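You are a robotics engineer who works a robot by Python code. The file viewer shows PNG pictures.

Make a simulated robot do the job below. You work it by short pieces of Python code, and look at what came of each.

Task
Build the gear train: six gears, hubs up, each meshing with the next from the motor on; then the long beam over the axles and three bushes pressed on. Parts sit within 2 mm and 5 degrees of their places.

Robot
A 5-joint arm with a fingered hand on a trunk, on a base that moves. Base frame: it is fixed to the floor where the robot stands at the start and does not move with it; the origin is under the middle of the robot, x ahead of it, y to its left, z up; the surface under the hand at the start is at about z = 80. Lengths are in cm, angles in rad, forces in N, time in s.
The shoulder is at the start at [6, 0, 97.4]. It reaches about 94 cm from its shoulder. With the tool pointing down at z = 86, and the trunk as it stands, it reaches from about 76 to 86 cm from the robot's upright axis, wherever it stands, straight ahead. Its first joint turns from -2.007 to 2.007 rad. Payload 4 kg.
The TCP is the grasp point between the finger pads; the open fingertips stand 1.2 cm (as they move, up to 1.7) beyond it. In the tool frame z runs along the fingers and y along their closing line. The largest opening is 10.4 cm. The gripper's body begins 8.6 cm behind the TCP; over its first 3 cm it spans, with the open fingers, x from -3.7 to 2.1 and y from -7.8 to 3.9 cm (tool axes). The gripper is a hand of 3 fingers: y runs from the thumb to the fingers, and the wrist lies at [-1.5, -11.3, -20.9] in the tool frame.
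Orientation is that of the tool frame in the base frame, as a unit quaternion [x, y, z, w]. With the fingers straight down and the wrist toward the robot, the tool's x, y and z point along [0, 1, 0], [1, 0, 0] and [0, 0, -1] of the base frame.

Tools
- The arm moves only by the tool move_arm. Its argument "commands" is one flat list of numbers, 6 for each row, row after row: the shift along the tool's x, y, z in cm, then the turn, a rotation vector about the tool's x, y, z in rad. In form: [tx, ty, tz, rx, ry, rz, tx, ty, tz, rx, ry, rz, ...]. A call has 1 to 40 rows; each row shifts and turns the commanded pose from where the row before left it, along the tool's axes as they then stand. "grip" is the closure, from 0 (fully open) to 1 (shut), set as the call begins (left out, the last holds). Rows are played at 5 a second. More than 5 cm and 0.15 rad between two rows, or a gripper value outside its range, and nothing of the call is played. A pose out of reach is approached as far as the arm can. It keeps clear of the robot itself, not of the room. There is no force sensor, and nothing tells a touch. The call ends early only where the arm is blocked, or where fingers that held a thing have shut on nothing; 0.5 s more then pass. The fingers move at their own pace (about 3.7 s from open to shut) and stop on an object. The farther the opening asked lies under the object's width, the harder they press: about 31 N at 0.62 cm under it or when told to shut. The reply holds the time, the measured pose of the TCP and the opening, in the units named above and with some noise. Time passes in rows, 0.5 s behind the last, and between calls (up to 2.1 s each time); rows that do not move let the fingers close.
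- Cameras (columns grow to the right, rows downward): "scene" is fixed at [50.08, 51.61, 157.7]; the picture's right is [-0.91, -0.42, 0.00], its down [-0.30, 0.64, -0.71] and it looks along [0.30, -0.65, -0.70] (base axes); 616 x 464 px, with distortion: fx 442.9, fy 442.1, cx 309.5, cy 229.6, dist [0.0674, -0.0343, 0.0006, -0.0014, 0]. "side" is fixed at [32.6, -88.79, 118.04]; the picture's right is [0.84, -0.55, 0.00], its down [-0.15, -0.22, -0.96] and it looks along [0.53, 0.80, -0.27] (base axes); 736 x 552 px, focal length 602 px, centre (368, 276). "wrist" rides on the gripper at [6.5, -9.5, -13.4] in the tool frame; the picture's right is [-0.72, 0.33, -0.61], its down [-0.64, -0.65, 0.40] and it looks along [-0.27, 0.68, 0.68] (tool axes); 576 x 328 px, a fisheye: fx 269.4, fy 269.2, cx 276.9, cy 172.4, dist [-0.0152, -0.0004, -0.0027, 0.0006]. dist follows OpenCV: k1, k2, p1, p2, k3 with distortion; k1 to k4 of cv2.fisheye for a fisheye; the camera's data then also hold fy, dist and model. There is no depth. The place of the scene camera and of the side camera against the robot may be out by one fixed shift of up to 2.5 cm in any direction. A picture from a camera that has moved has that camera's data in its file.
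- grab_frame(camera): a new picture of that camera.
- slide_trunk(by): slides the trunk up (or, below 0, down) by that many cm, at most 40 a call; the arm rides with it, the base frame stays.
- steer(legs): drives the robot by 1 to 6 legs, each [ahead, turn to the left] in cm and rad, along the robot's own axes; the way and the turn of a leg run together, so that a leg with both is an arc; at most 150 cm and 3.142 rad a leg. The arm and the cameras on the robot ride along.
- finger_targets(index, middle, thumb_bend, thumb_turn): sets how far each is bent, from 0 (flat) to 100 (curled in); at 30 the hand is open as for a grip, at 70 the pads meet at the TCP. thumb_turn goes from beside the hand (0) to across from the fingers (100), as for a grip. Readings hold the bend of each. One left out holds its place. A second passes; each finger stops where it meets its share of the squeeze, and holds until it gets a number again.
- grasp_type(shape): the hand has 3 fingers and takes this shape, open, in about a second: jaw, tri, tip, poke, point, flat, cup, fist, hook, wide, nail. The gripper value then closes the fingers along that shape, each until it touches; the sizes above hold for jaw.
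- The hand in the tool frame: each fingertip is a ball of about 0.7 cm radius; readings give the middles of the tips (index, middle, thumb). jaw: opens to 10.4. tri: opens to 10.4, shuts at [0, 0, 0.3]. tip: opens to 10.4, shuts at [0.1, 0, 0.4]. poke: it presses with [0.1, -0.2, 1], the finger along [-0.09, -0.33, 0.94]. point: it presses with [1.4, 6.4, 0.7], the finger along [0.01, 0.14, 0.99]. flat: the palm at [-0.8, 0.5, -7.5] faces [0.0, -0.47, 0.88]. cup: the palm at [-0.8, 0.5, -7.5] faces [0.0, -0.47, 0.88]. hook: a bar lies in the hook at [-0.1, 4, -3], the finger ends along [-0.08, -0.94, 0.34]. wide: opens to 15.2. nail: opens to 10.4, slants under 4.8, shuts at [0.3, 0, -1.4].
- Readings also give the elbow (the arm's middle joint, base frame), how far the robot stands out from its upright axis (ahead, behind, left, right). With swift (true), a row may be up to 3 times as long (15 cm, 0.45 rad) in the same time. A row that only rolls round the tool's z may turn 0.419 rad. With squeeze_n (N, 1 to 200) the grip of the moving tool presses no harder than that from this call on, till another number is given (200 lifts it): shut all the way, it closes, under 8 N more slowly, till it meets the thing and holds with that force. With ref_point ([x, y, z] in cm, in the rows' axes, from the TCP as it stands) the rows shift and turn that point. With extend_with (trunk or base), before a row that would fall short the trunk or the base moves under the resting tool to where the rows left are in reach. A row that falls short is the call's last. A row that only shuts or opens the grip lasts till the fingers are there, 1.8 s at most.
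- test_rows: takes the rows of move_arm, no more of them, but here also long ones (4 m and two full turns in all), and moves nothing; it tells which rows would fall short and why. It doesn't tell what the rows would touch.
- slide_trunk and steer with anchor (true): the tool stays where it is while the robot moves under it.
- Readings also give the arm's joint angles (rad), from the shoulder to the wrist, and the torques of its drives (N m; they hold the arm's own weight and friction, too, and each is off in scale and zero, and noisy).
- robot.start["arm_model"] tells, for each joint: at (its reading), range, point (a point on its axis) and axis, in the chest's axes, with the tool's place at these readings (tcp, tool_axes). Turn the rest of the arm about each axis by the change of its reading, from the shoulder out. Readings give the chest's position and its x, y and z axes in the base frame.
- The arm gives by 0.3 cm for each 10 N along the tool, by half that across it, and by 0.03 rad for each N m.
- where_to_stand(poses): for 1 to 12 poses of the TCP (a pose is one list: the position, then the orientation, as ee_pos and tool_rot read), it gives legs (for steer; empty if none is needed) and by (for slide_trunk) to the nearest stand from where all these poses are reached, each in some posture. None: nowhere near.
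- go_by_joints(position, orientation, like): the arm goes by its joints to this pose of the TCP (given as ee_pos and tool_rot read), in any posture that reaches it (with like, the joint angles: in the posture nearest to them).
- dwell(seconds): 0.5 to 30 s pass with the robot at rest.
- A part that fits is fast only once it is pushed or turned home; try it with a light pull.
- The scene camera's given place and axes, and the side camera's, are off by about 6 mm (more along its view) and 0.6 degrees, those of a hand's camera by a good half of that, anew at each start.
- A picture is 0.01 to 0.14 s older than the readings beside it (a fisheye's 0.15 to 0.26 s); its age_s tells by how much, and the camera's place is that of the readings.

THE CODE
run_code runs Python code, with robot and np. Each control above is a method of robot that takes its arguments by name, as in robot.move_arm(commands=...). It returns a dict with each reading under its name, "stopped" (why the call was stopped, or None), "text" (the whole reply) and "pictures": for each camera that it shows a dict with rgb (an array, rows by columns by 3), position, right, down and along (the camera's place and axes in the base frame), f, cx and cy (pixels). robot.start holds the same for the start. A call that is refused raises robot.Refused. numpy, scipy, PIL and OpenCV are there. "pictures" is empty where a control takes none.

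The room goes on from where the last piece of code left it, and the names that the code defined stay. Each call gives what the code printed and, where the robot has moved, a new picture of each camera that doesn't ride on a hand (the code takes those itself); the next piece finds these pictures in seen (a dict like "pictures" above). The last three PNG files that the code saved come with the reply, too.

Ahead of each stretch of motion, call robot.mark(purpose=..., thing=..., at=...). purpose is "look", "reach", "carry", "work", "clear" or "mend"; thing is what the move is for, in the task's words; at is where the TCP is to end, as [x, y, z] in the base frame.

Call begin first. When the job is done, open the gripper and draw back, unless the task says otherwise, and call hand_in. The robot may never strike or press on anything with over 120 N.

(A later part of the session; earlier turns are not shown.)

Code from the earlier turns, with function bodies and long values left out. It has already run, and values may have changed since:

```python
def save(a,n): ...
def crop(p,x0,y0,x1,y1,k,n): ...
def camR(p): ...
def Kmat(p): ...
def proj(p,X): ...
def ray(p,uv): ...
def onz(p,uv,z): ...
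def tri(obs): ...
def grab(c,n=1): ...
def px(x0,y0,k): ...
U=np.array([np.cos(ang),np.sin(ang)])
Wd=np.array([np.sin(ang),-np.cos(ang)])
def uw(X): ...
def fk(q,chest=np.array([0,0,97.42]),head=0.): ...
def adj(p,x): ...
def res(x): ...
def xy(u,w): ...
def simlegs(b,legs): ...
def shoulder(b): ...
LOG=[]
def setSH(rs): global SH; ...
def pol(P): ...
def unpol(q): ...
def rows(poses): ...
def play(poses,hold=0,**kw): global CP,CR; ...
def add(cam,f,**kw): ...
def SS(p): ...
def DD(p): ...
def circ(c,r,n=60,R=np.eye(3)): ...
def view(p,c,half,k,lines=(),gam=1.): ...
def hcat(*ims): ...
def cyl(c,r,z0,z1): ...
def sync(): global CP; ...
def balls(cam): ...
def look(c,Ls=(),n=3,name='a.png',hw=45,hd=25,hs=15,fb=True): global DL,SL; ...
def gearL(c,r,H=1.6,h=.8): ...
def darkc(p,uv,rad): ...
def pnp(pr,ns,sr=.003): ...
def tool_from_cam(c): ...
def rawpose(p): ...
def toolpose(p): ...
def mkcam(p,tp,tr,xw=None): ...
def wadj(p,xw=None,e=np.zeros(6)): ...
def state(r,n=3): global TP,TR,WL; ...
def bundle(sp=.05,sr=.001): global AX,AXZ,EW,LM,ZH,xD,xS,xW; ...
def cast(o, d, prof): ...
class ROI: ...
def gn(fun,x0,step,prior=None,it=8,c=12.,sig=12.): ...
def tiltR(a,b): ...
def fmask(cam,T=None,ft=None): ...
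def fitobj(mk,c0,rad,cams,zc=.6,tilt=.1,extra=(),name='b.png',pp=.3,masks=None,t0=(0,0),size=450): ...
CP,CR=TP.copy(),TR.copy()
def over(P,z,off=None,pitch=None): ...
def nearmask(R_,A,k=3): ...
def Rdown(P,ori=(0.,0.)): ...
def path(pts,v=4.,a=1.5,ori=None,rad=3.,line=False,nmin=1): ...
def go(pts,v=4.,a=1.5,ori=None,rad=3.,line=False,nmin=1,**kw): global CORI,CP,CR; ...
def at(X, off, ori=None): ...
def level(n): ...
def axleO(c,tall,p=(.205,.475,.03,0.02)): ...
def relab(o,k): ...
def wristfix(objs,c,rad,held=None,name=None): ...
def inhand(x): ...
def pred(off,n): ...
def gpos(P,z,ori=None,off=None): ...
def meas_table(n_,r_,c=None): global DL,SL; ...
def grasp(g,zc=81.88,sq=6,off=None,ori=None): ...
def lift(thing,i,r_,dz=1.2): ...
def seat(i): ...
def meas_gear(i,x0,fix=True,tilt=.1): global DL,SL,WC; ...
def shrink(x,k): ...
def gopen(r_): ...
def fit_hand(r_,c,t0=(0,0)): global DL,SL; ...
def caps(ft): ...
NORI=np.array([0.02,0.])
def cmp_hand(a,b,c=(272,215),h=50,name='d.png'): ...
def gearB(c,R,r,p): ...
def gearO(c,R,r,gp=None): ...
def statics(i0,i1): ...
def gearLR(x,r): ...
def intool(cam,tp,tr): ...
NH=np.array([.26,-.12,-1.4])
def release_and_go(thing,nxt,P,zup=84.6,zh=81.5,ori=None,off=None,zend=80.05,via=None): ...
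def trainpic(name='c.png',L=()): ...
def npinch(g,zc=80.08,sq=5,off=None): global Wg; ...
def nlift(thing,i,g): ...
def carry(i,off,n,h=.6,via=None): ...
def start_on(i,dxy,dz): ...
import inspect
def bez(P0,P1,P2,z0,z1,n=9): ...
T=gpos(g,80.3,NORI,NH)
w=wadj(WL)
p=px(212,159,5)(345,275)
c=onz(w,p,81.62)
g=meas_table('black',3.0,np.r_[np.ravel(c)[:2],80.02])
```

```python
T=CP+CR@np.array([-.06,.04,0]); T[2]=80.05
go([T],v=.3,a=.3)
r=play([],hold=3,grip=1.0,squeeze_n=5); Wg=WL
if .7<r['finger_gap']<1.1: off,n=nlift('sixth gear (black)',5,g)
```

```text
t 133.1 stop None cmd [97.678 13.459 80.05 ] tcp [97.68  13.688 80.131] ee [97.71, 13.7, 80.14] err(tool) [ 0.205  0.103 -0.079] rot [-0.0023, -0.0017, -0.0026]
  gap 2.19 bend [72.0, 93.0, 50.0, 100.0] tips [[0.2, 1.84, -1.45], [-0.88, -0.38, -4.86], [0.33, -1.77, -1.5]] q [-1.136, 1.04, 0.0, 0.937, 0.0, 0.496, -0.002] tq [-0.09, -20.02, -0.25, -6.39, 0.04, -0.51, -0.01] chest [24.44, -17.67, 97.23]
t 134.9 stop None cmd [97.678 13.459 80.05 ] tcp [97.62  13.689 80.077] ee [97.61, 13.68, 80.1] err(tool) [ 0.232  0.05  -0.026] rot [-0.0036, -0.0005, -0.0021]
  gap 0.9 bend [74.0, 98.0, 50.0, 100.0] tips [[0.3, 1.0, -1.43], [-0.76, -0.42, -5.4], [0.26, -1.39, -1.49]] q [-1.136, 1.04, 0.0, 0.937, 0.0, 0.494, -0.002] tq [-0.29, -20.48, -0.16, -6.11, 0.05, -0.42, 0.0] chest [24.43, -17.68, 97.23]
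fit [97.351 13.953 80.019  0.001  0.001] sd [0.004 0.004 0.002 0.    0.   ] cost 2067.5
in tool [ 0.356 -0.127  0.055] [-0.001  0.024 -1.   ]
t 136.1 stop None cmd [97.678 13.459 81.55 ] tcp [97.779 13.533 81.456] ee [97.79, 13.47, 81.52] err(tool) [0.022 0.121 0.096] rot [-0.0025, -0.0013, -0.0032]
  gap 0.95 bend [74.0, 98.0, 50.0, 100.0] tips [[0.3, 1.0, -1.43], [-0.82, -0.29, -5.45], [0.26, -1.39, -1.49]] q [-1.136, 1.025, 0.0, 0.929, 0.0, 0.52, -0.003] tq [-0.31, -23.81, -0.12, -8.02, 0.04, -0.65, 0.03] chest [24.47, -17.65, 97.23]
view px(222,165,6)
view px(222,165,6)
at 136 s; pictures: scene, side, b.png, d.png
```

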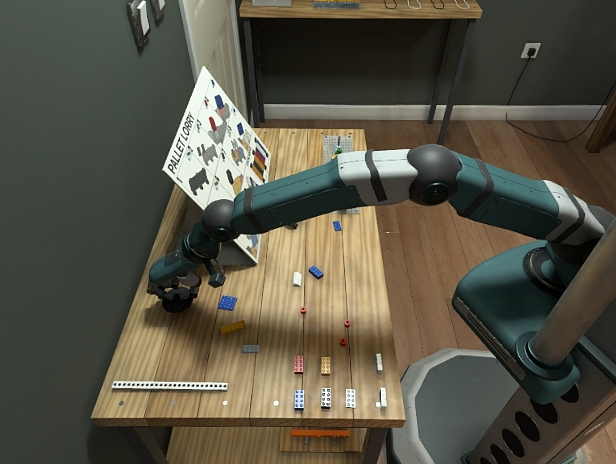

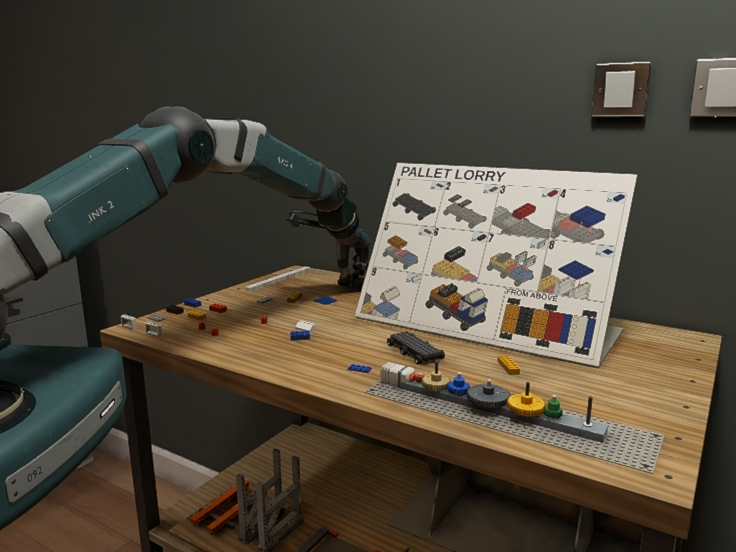

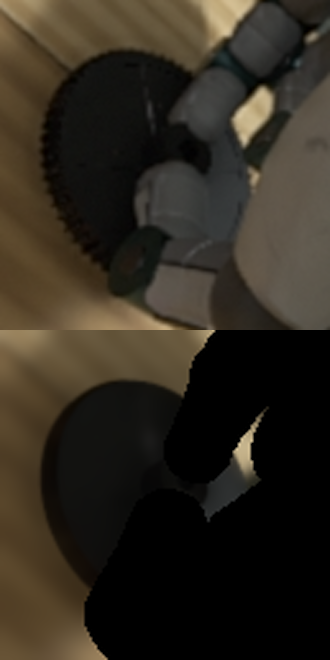

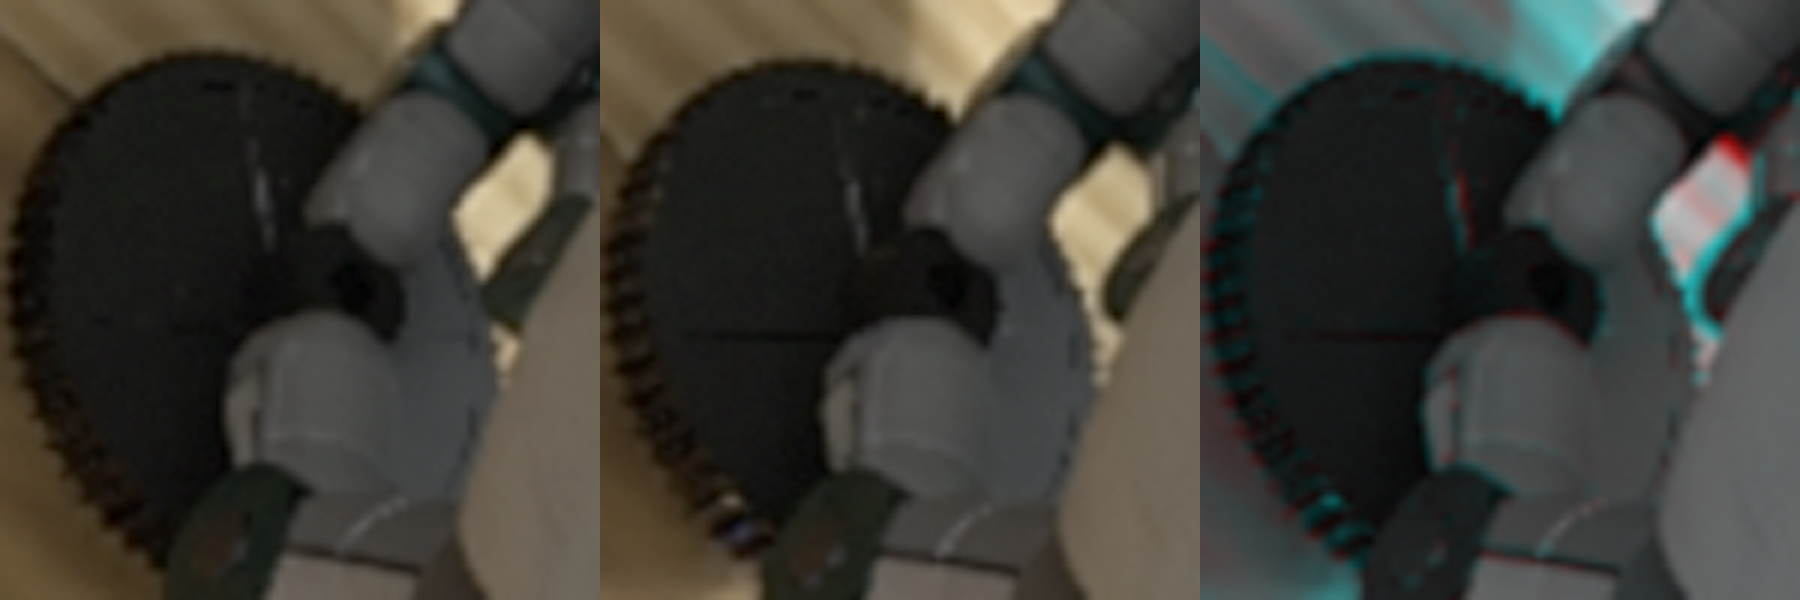

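```python
off=off+[0,-.02,.06]
ori=level(n); T=at(AX[5]+[0,0,.7],off,ori)+[-.05,-.05,0]
go([CP+np.r_[-1.5*U,3.2]]+bez((36,23.2),(9.5,23.2),(8.6,58),85.2,86.8)+[np.r_[T[:2]-1.5*Wd,86.8],T],v=3.2,a=.9,rad=2.5,ori=ori,hold=2,line=True)
x=meas_gear(5,np.r_[TP+TR@off,0,0],tilt=.0007); print('differential',WC['T'][0]+TR@off-AX[5]); cmp_hand(Wg,WL)
```

```text
t 142.4 stop None cmd [ 88.402 -51.632  85.621] tcp [ 88.518 -51.462  85.457] ee [88.51, -51.5, 85.47] err(tool) [0.205 0.019 0.165] rot [0.0031, -0.0007, -0.004]
  gap 0.82 bend [74.0, 97.0, 50.0, 100.0] tips [[0.3, 1.0, -1.43], [-0.82, -0.29, -5.45], [0.31, -1.45, -1.5]] q [-0.194, 0.632, 0.0, 1.522, 0.0, 0.321, -0.002] tq [-0.18, -19.14, -0.22, -6.81, 0.06, -0.81, 0.0] chest [24.45, -17.67, 97.23]
wrist shift [-0.138  0.035 -0.054]
fit [ 88.375 -51.051  85.337   0.002   0.011] sd [0.002 0.002 0.002 0.001 0.001] cost 21195.3
vs axle top [-0.117  0.15   0.534] above seat 3.8778073661210755 vs pred [-0.182  0.029 -0.002  0.002  0.011]
view px(207,157,4)
view px(556,354,9)
view px(320,114,15)
view px(207,157,4)
view px(556,354,9)
view px(320,114,15)
differential [-0.073  0.156  0.481]
view px(222,165,6)
view px(222,165,6)
at 142 s; pictures: scene, side, b.png, a.png, d.png
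```

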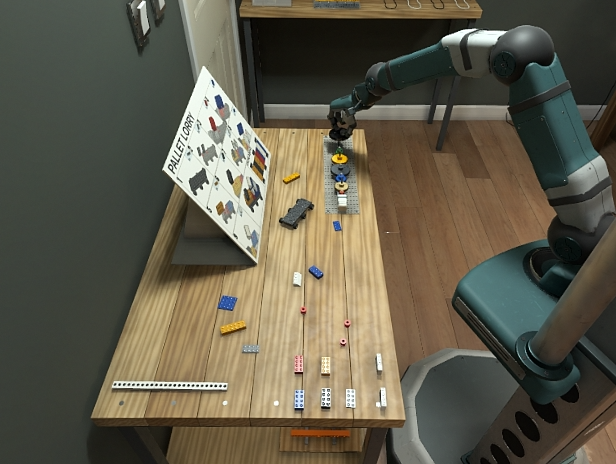

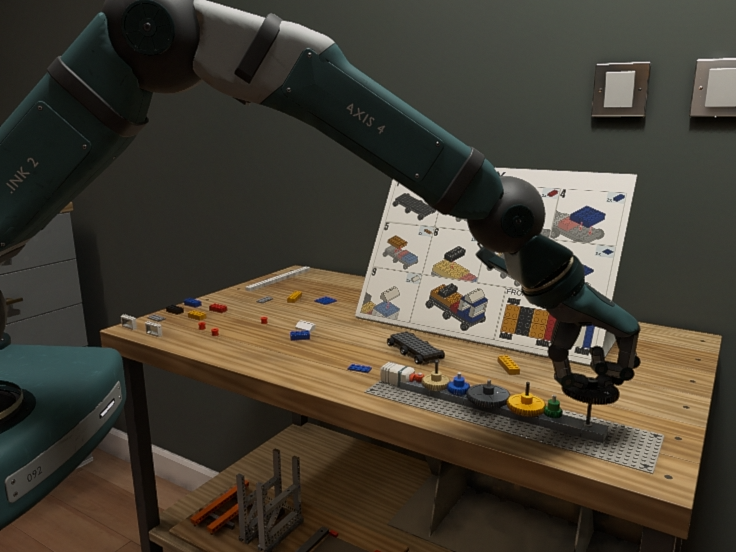

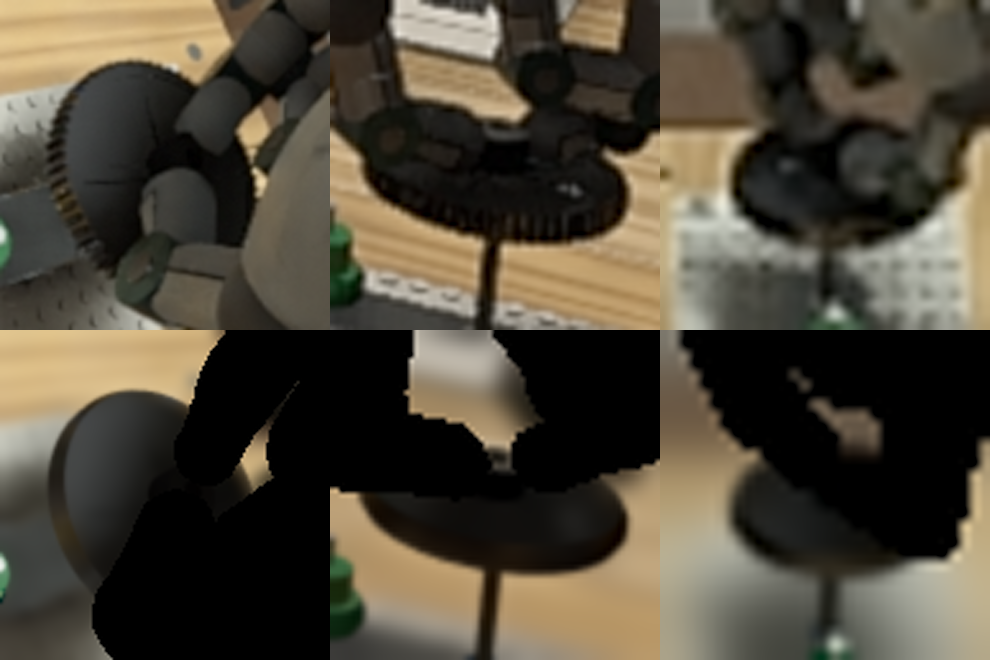

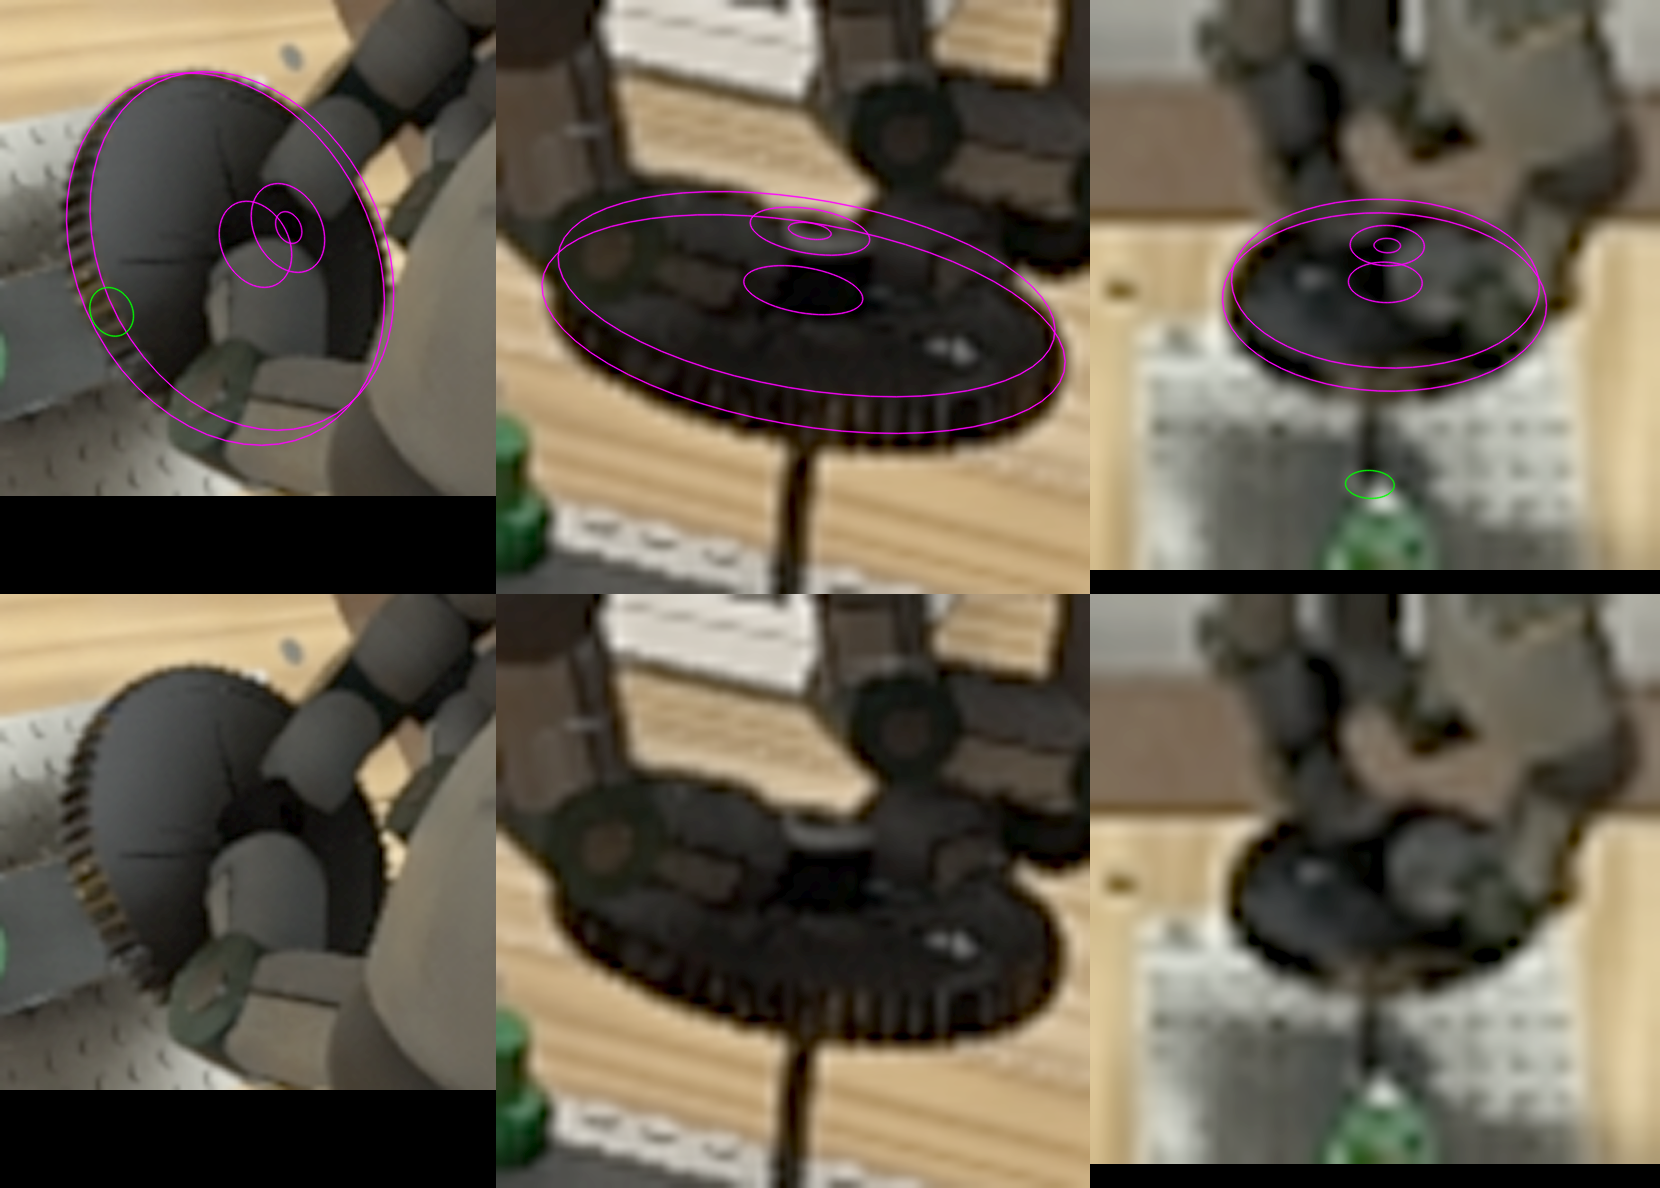

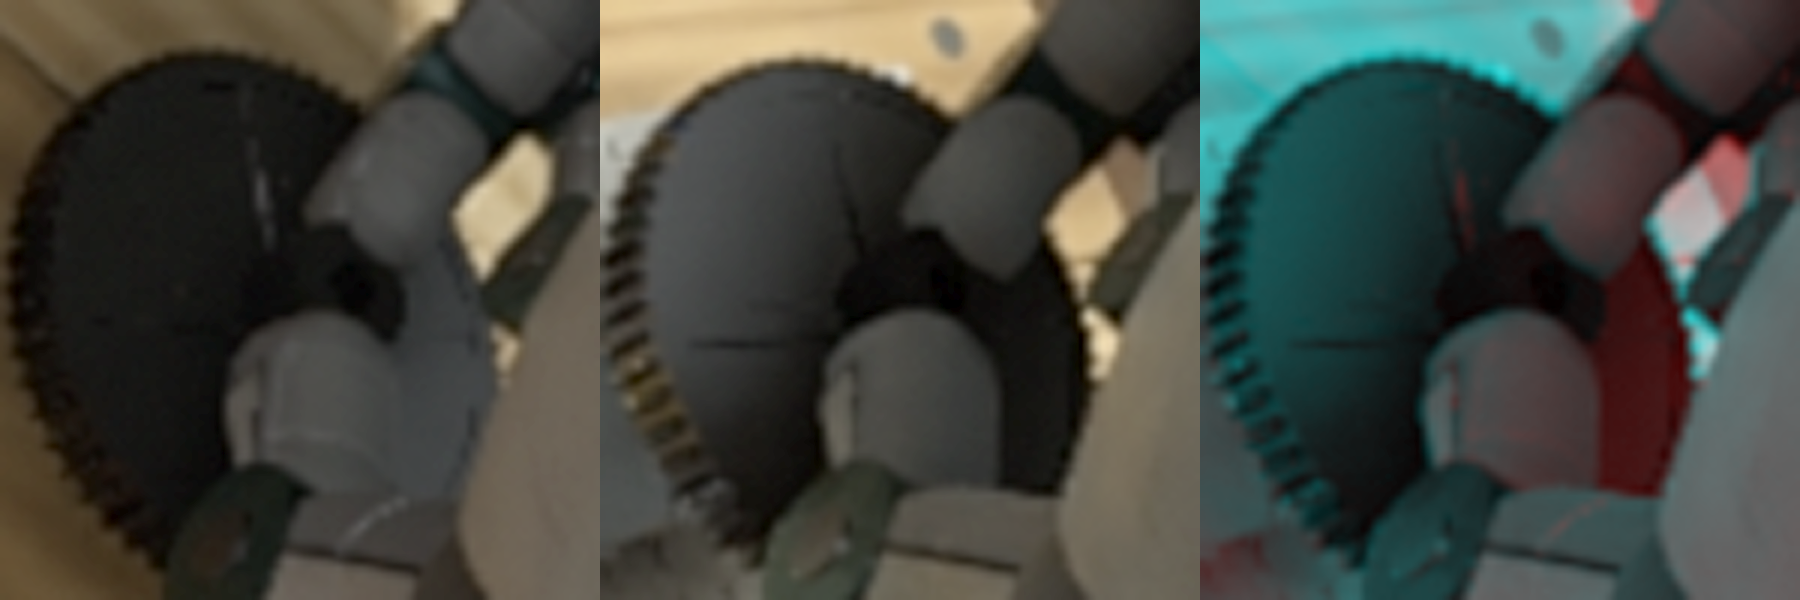

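```python
off,n,ok=start_on(5,[-.11,.15],.52)
print(off,n,ok)
if ok:
    tq0=np.array(LOG[-1]['joint torques'])
    r=go([at(seat(5)+np.r_[.05*Wd,.2],off)],v=.35,a=.2,hold=1); print(np.array(r['joint torques'])-tq0)
x=meas_gear(5,np.r_[seat(5)[:2],TP[2]-.12,0,0],tilt=.001)
```

```text
t 144.2 stop None cmd [ 88.511 -51.782  84.651] tcp [ 88.695 -51.677  84.899] ee [88.67, -51.7, 84.9] err(tool) [ 0.18   0.118 -0.245] rot [0.0005, -0.0014, -0.0037]
  gap 0.81 bend [75.0, 98.0, 50.0, 100.0] tips [[0.32, 0.98, -1.37], [-0.75, -0.38, -5.44], [0.21, -1.36, -1.46]] q [-0.192, 0.649, 0.0, 1.513, 0.0, 0.311, -0.003] tq [-0.7, -14.28, -0.06, -5.23, 0.05, -0.56, 0.02] chest [24.4, -17.76, 97.44]
dtq [-0.52  4.86  0.16  1.58 -0.01  0.25  0.02]
[ 0.504 -0.299  0.292] [-0.001  0.024 -1.   ] False
wrist shift [-0.142  0.042 -0.059]
fit [ 88.575 -51.255  84.796   0.012   0.014] sd [0.002 0.002 0.002 0.001 0.001] cost 20199.4
vs axle top [ 0.083 -0.055 -0.006] above seat 3.337668886234823 vs pred [ 0.083 -0.055  0.018  0.012  0.014]
view px(207,156,4)
view px(559,359,9)
view px(320,115,15)
view px(207,156,4)
view px(559,359,9)
view px(320,115,15)
at 144 s; pictures: scene, side, c.png, b.png, a.png
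```

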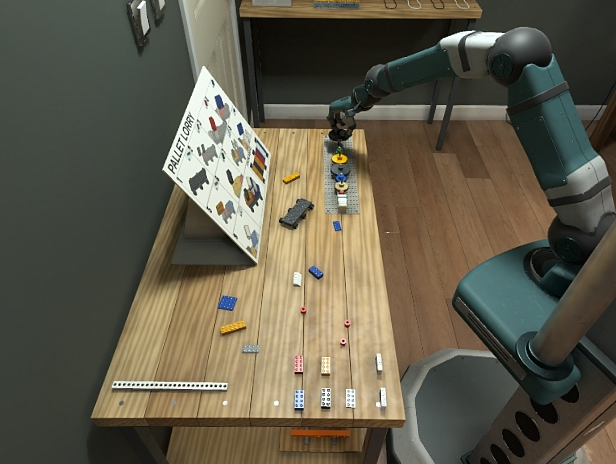

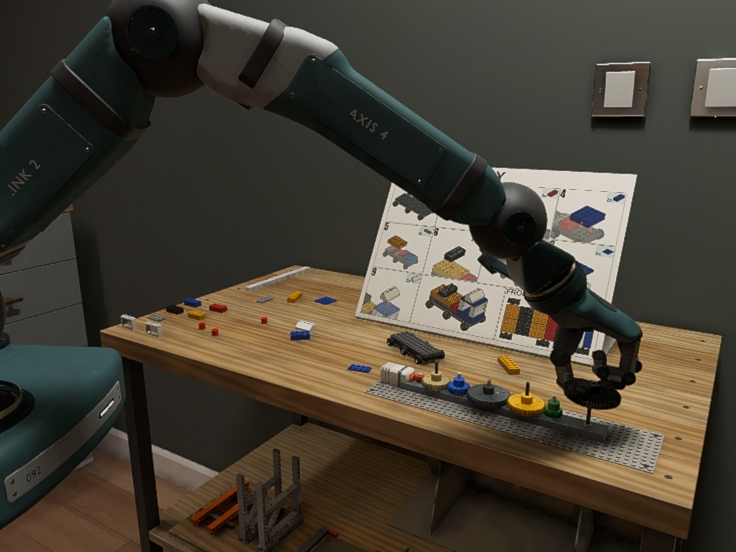

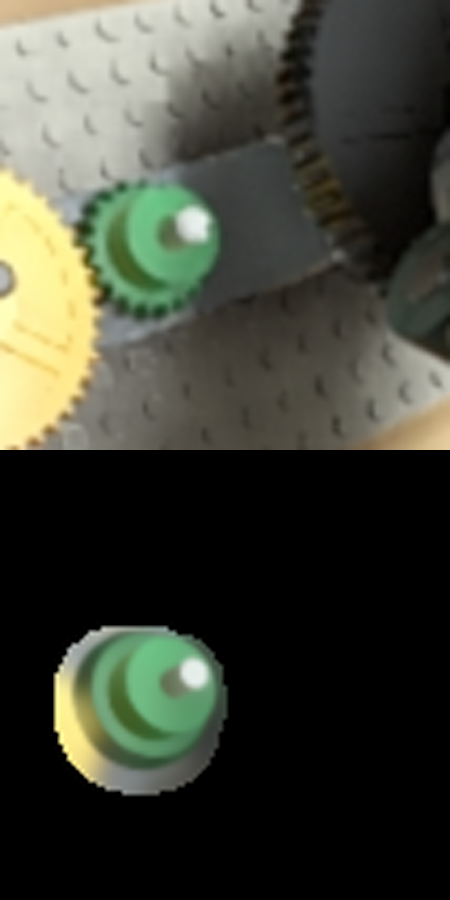

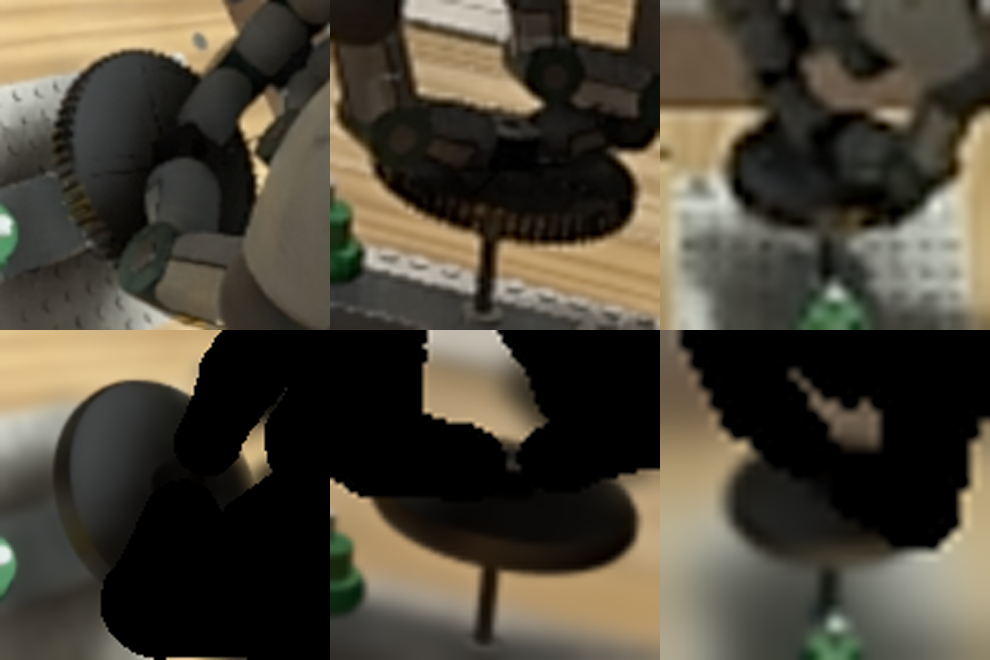

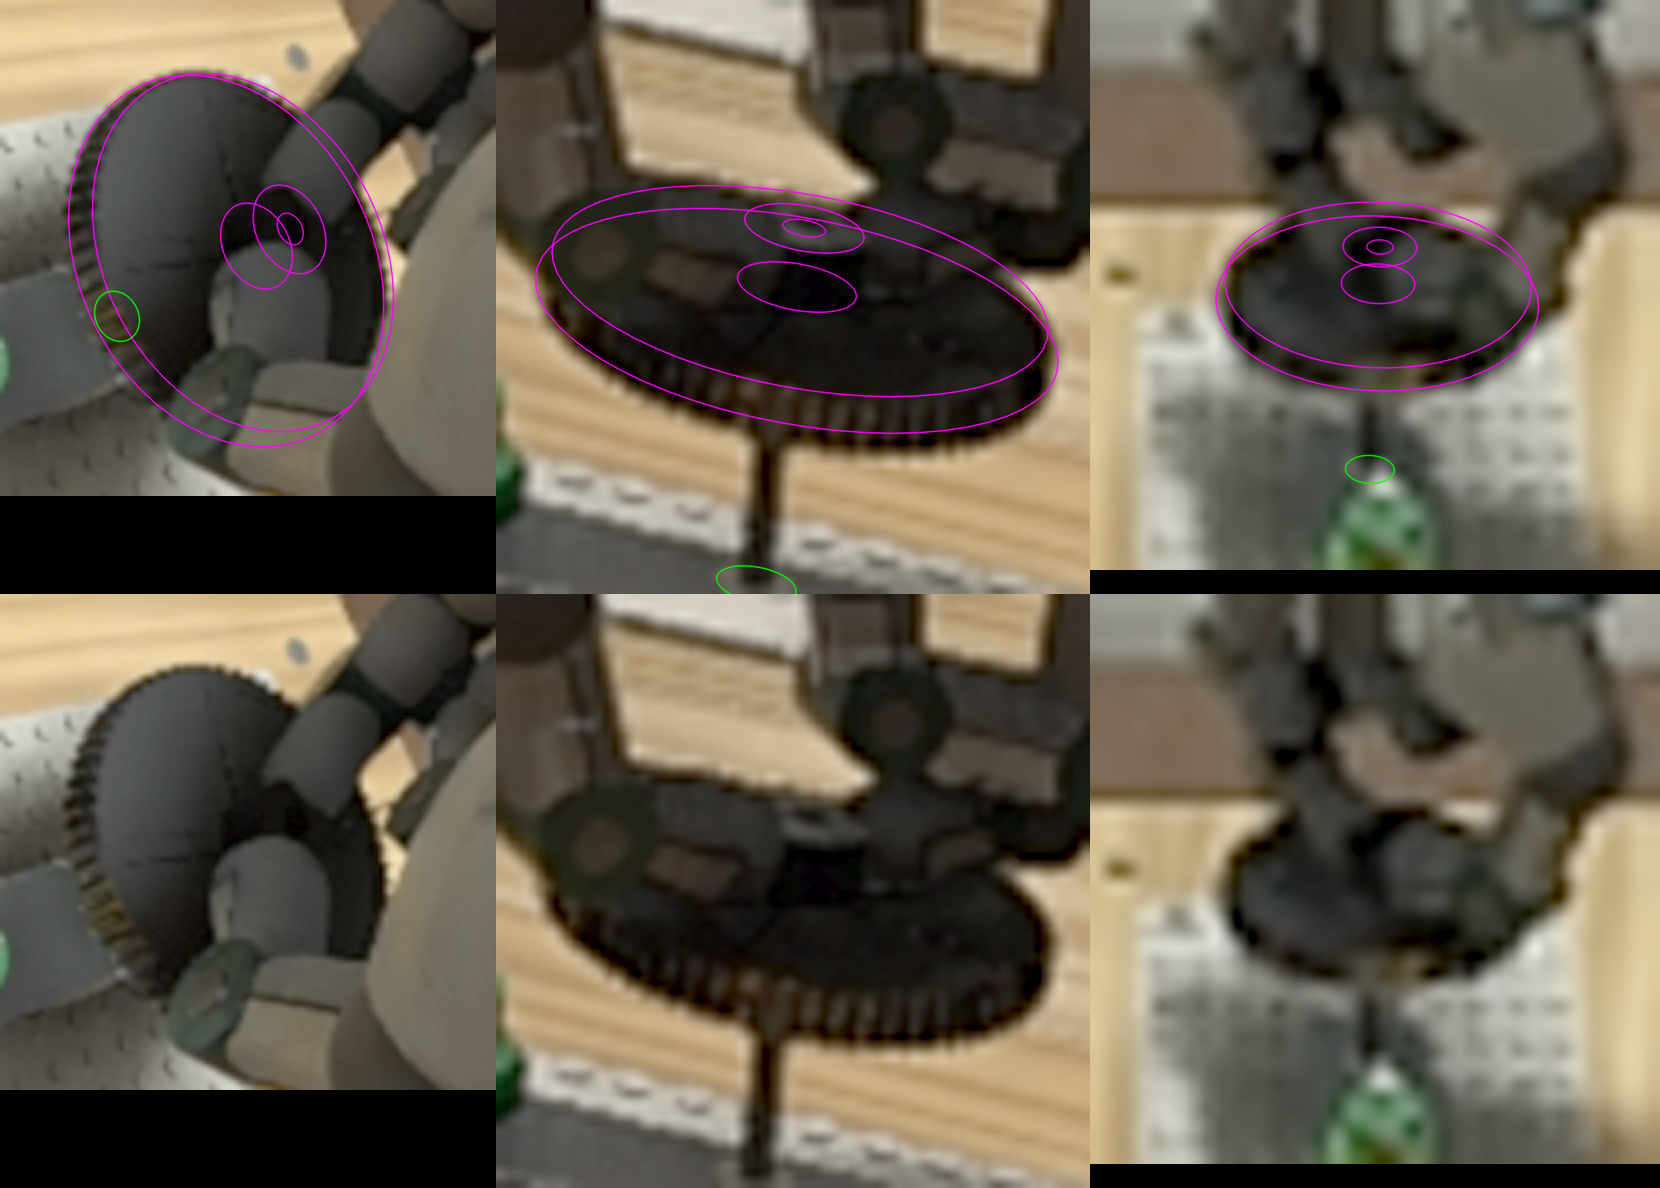

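```python
robot.mark(purpose='mend',thing='sixth gear (black)',at=[CP[0]-.09,CP[1]+.07,84.6])
P0=CP.copy(); d=np.array([-.09,.07,0])
r=go([P0+d*.6+[0,0,.5],P0+d+[0,0,.45],P0+d+[0,0,.12]],v=.2,a=.2,rad=.05,hold=1)
x=meas_gear(5,np.r_[seat(5)[:2],TP[2]-.12,0,0],tilt=.001)
```

```text
t 145.7 stop None cmd [ 88.421 -51.712  84.771] tcp [ 88.654 -51.61   84.603] ee [88.64, -51.61, 84.58] err(tool) [0.2   0.153 0.172] rot [0.0026, -0.002, -0.0036]
  gap 0.74 bend [74.0, 98.0, 50.0, 100.0] tips [[0.35, 1.01, -1.22], [-0.85, -0.3, -5.42], [0.21, -1.36, -1.46]] q [-0.192, 0.648, 0.0, 1.52, 0.0, 0.307, -0.003] tq [-0.08, -19.02, -0.26, -6.78, 0.03, -0.81, 0.03] chest [24.55, -17.82, 97.32]
wrist shift [-0.15  -0.059 -0.014]
fit [ 88.534 -51.249  84.447   0.014  -0.002] sd [0.002 0.002 0.002 0.001 0.001] cost 19553.6
vs axle top [ 0.043 -0.049 -0.356] above seat 2.988256617944373 vs pred [ 0.043 -0.049 -0.036  0.014 -0.002]
view px(205,156,4)
view px(558,362,9)
view px(320,116,15)
view px(205,156,4)
view px(558,362,9)
view px(320,116,15)
at 146 s; pictures: scene, side, c.png, b.png, a.png
```

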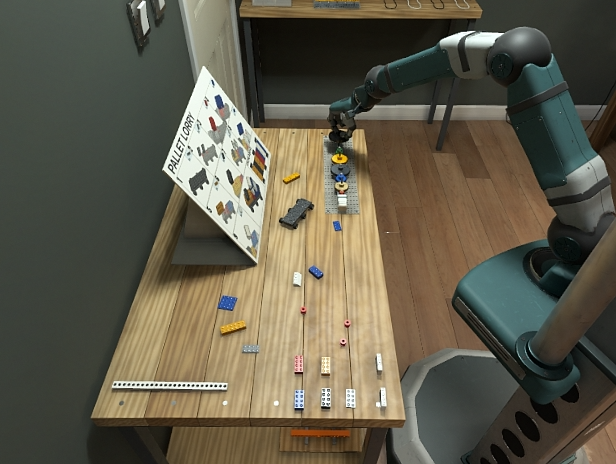

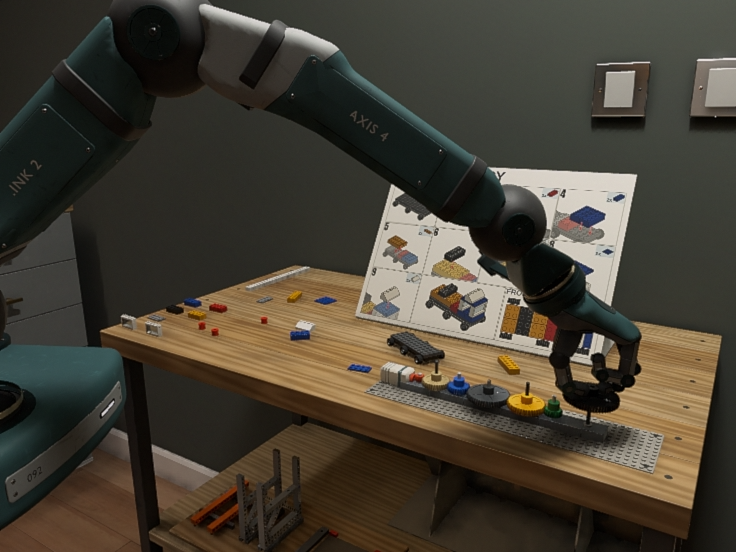

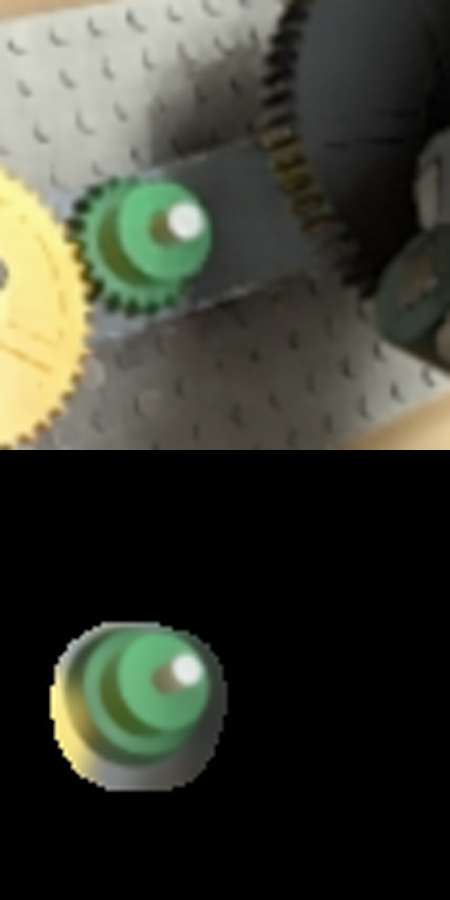

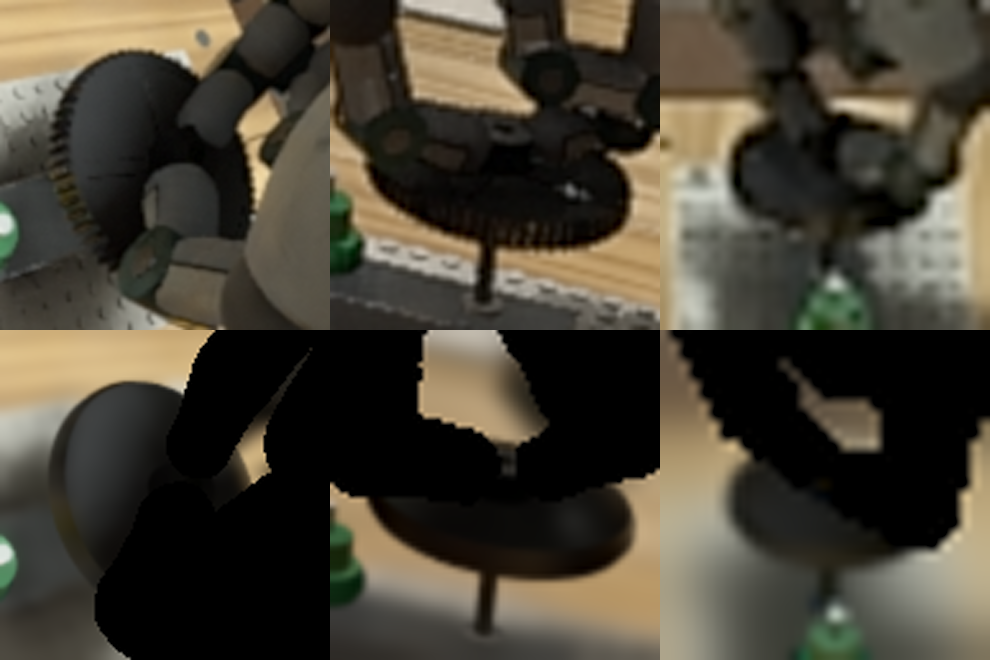

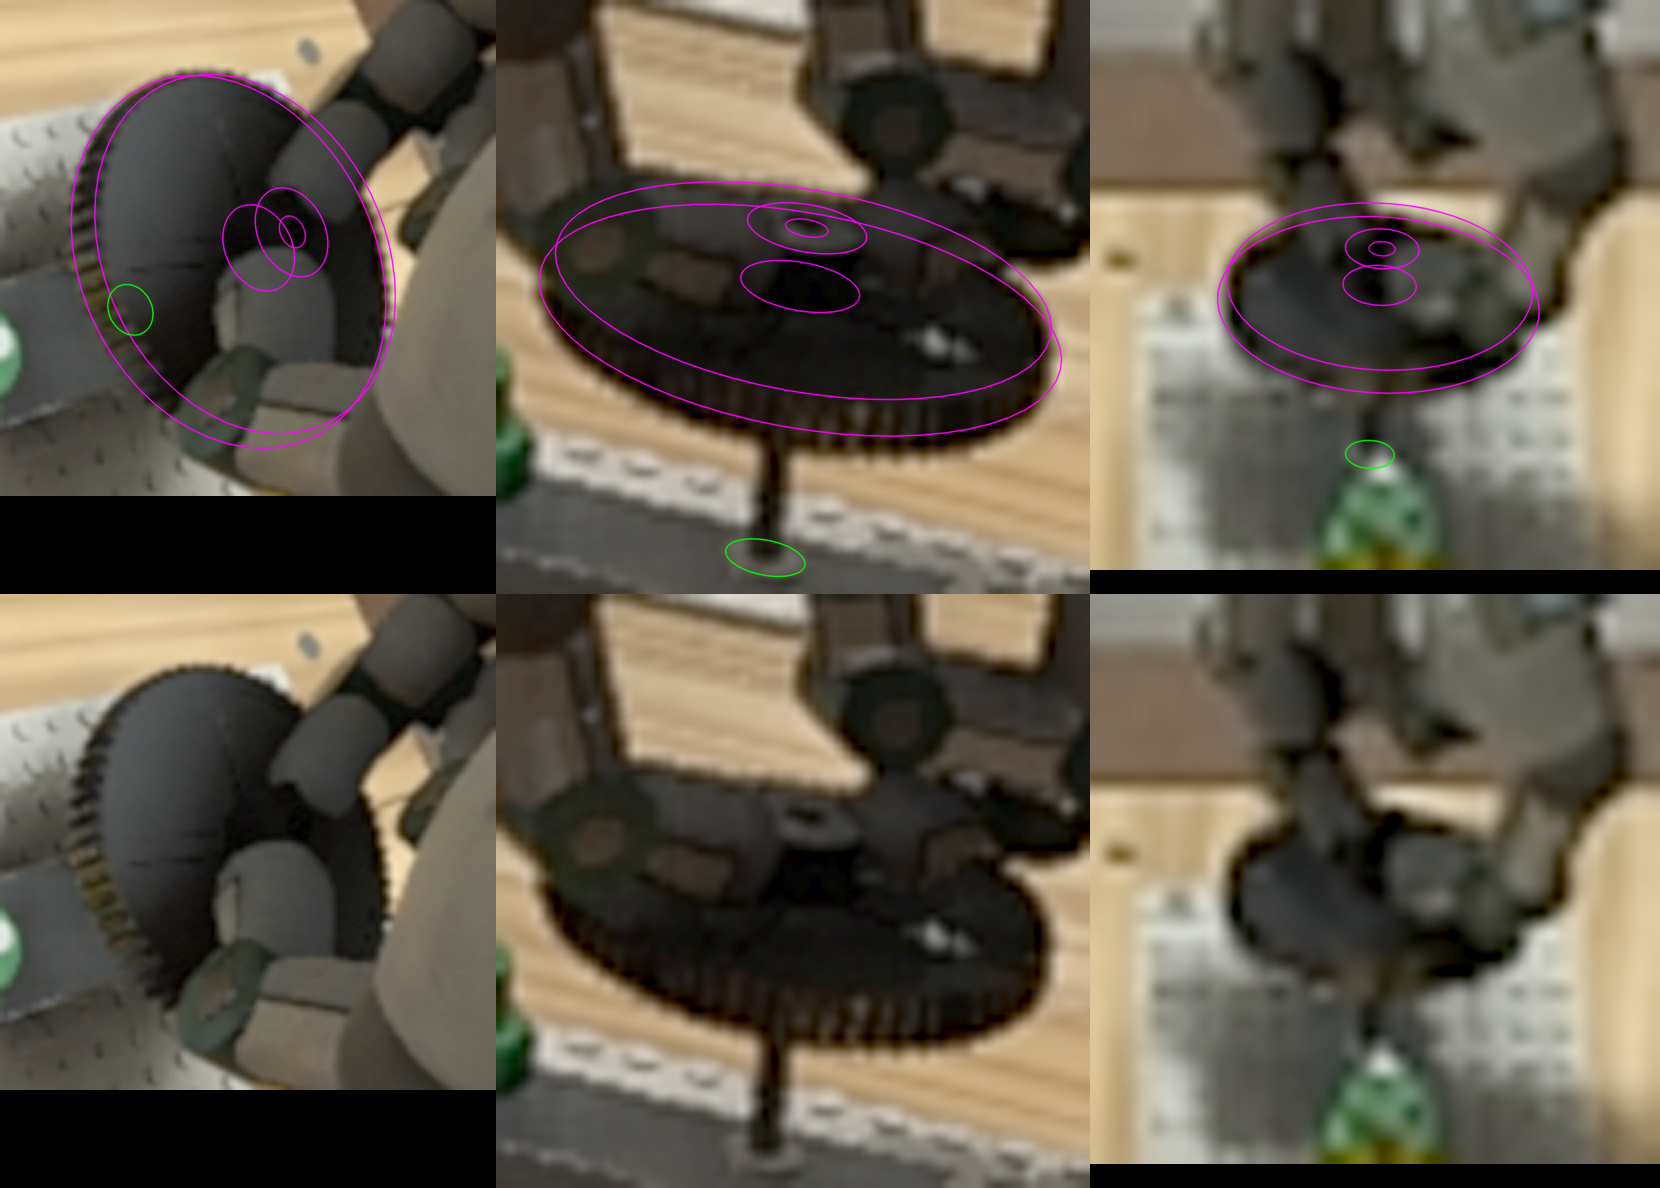

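```python
robot.mark(purpose='carry',thing='sixth gear (black)',at=[CP[0],CP[1],81.8])
tq0=np.array(LOG[-1]['joint torques'])
r=go([CP+[0,0,-2.85]],v=.35,a=.2,hold=1); print(np.array(r['joint torques'])-tq0)
x=meas_gear(5,np.r_[seat(5)[:2],TP[2]-.14,0,0],tilt=.001)
```

```text
t 148.0 stop None cmd [ 88.421 -51.712  81.921] tcp [ 88.549 -51.62   81.748] ee [88.51, -51.61, 81.71] err(tool) [0.142 0.065 0.175] rot [0.0024, -0.0009, -0.0036]
  gap 0.73 bend [74.0, 97.0, 50.0, 100.0] tips [[0.35, 1.01, -1.22], [-0.85, -0.3, -5.42], [0.21, -1.4, -1.41]] q [-0.192, 0.691, 0.0, 1.536, 0.0, 0.246, -0.003] tq [-0.37, -19.56, -0.28, -6.7, 0.08, -0.77, 0.04] chest [24.55, -17.82, 97.33]
[-0.29 -0.54 -0.02  0.08  0.05  0.04  0.01]
wrist shift [-0.044  0.044 -0.042]
fit [ 88.55  -51.239  81.471   0.005   0.   ] sd [0.004 0.004 0.005 0.001 0.001] cost 19027.9
vs axle top [ 0.059 -0.039 -3.332] above seat 0.012299893480502533 vs pred [ 0.059 -0.039 -0.137  0.005  0.   ]
view px(205,157,4)
view px(556,386,9)
view px(319,125,15)
view px(205,157,4)
view px(556,386,9)
view px(319,125,15)
at 148 s; pictures: scene, side, c.png, b.png, a.png
```

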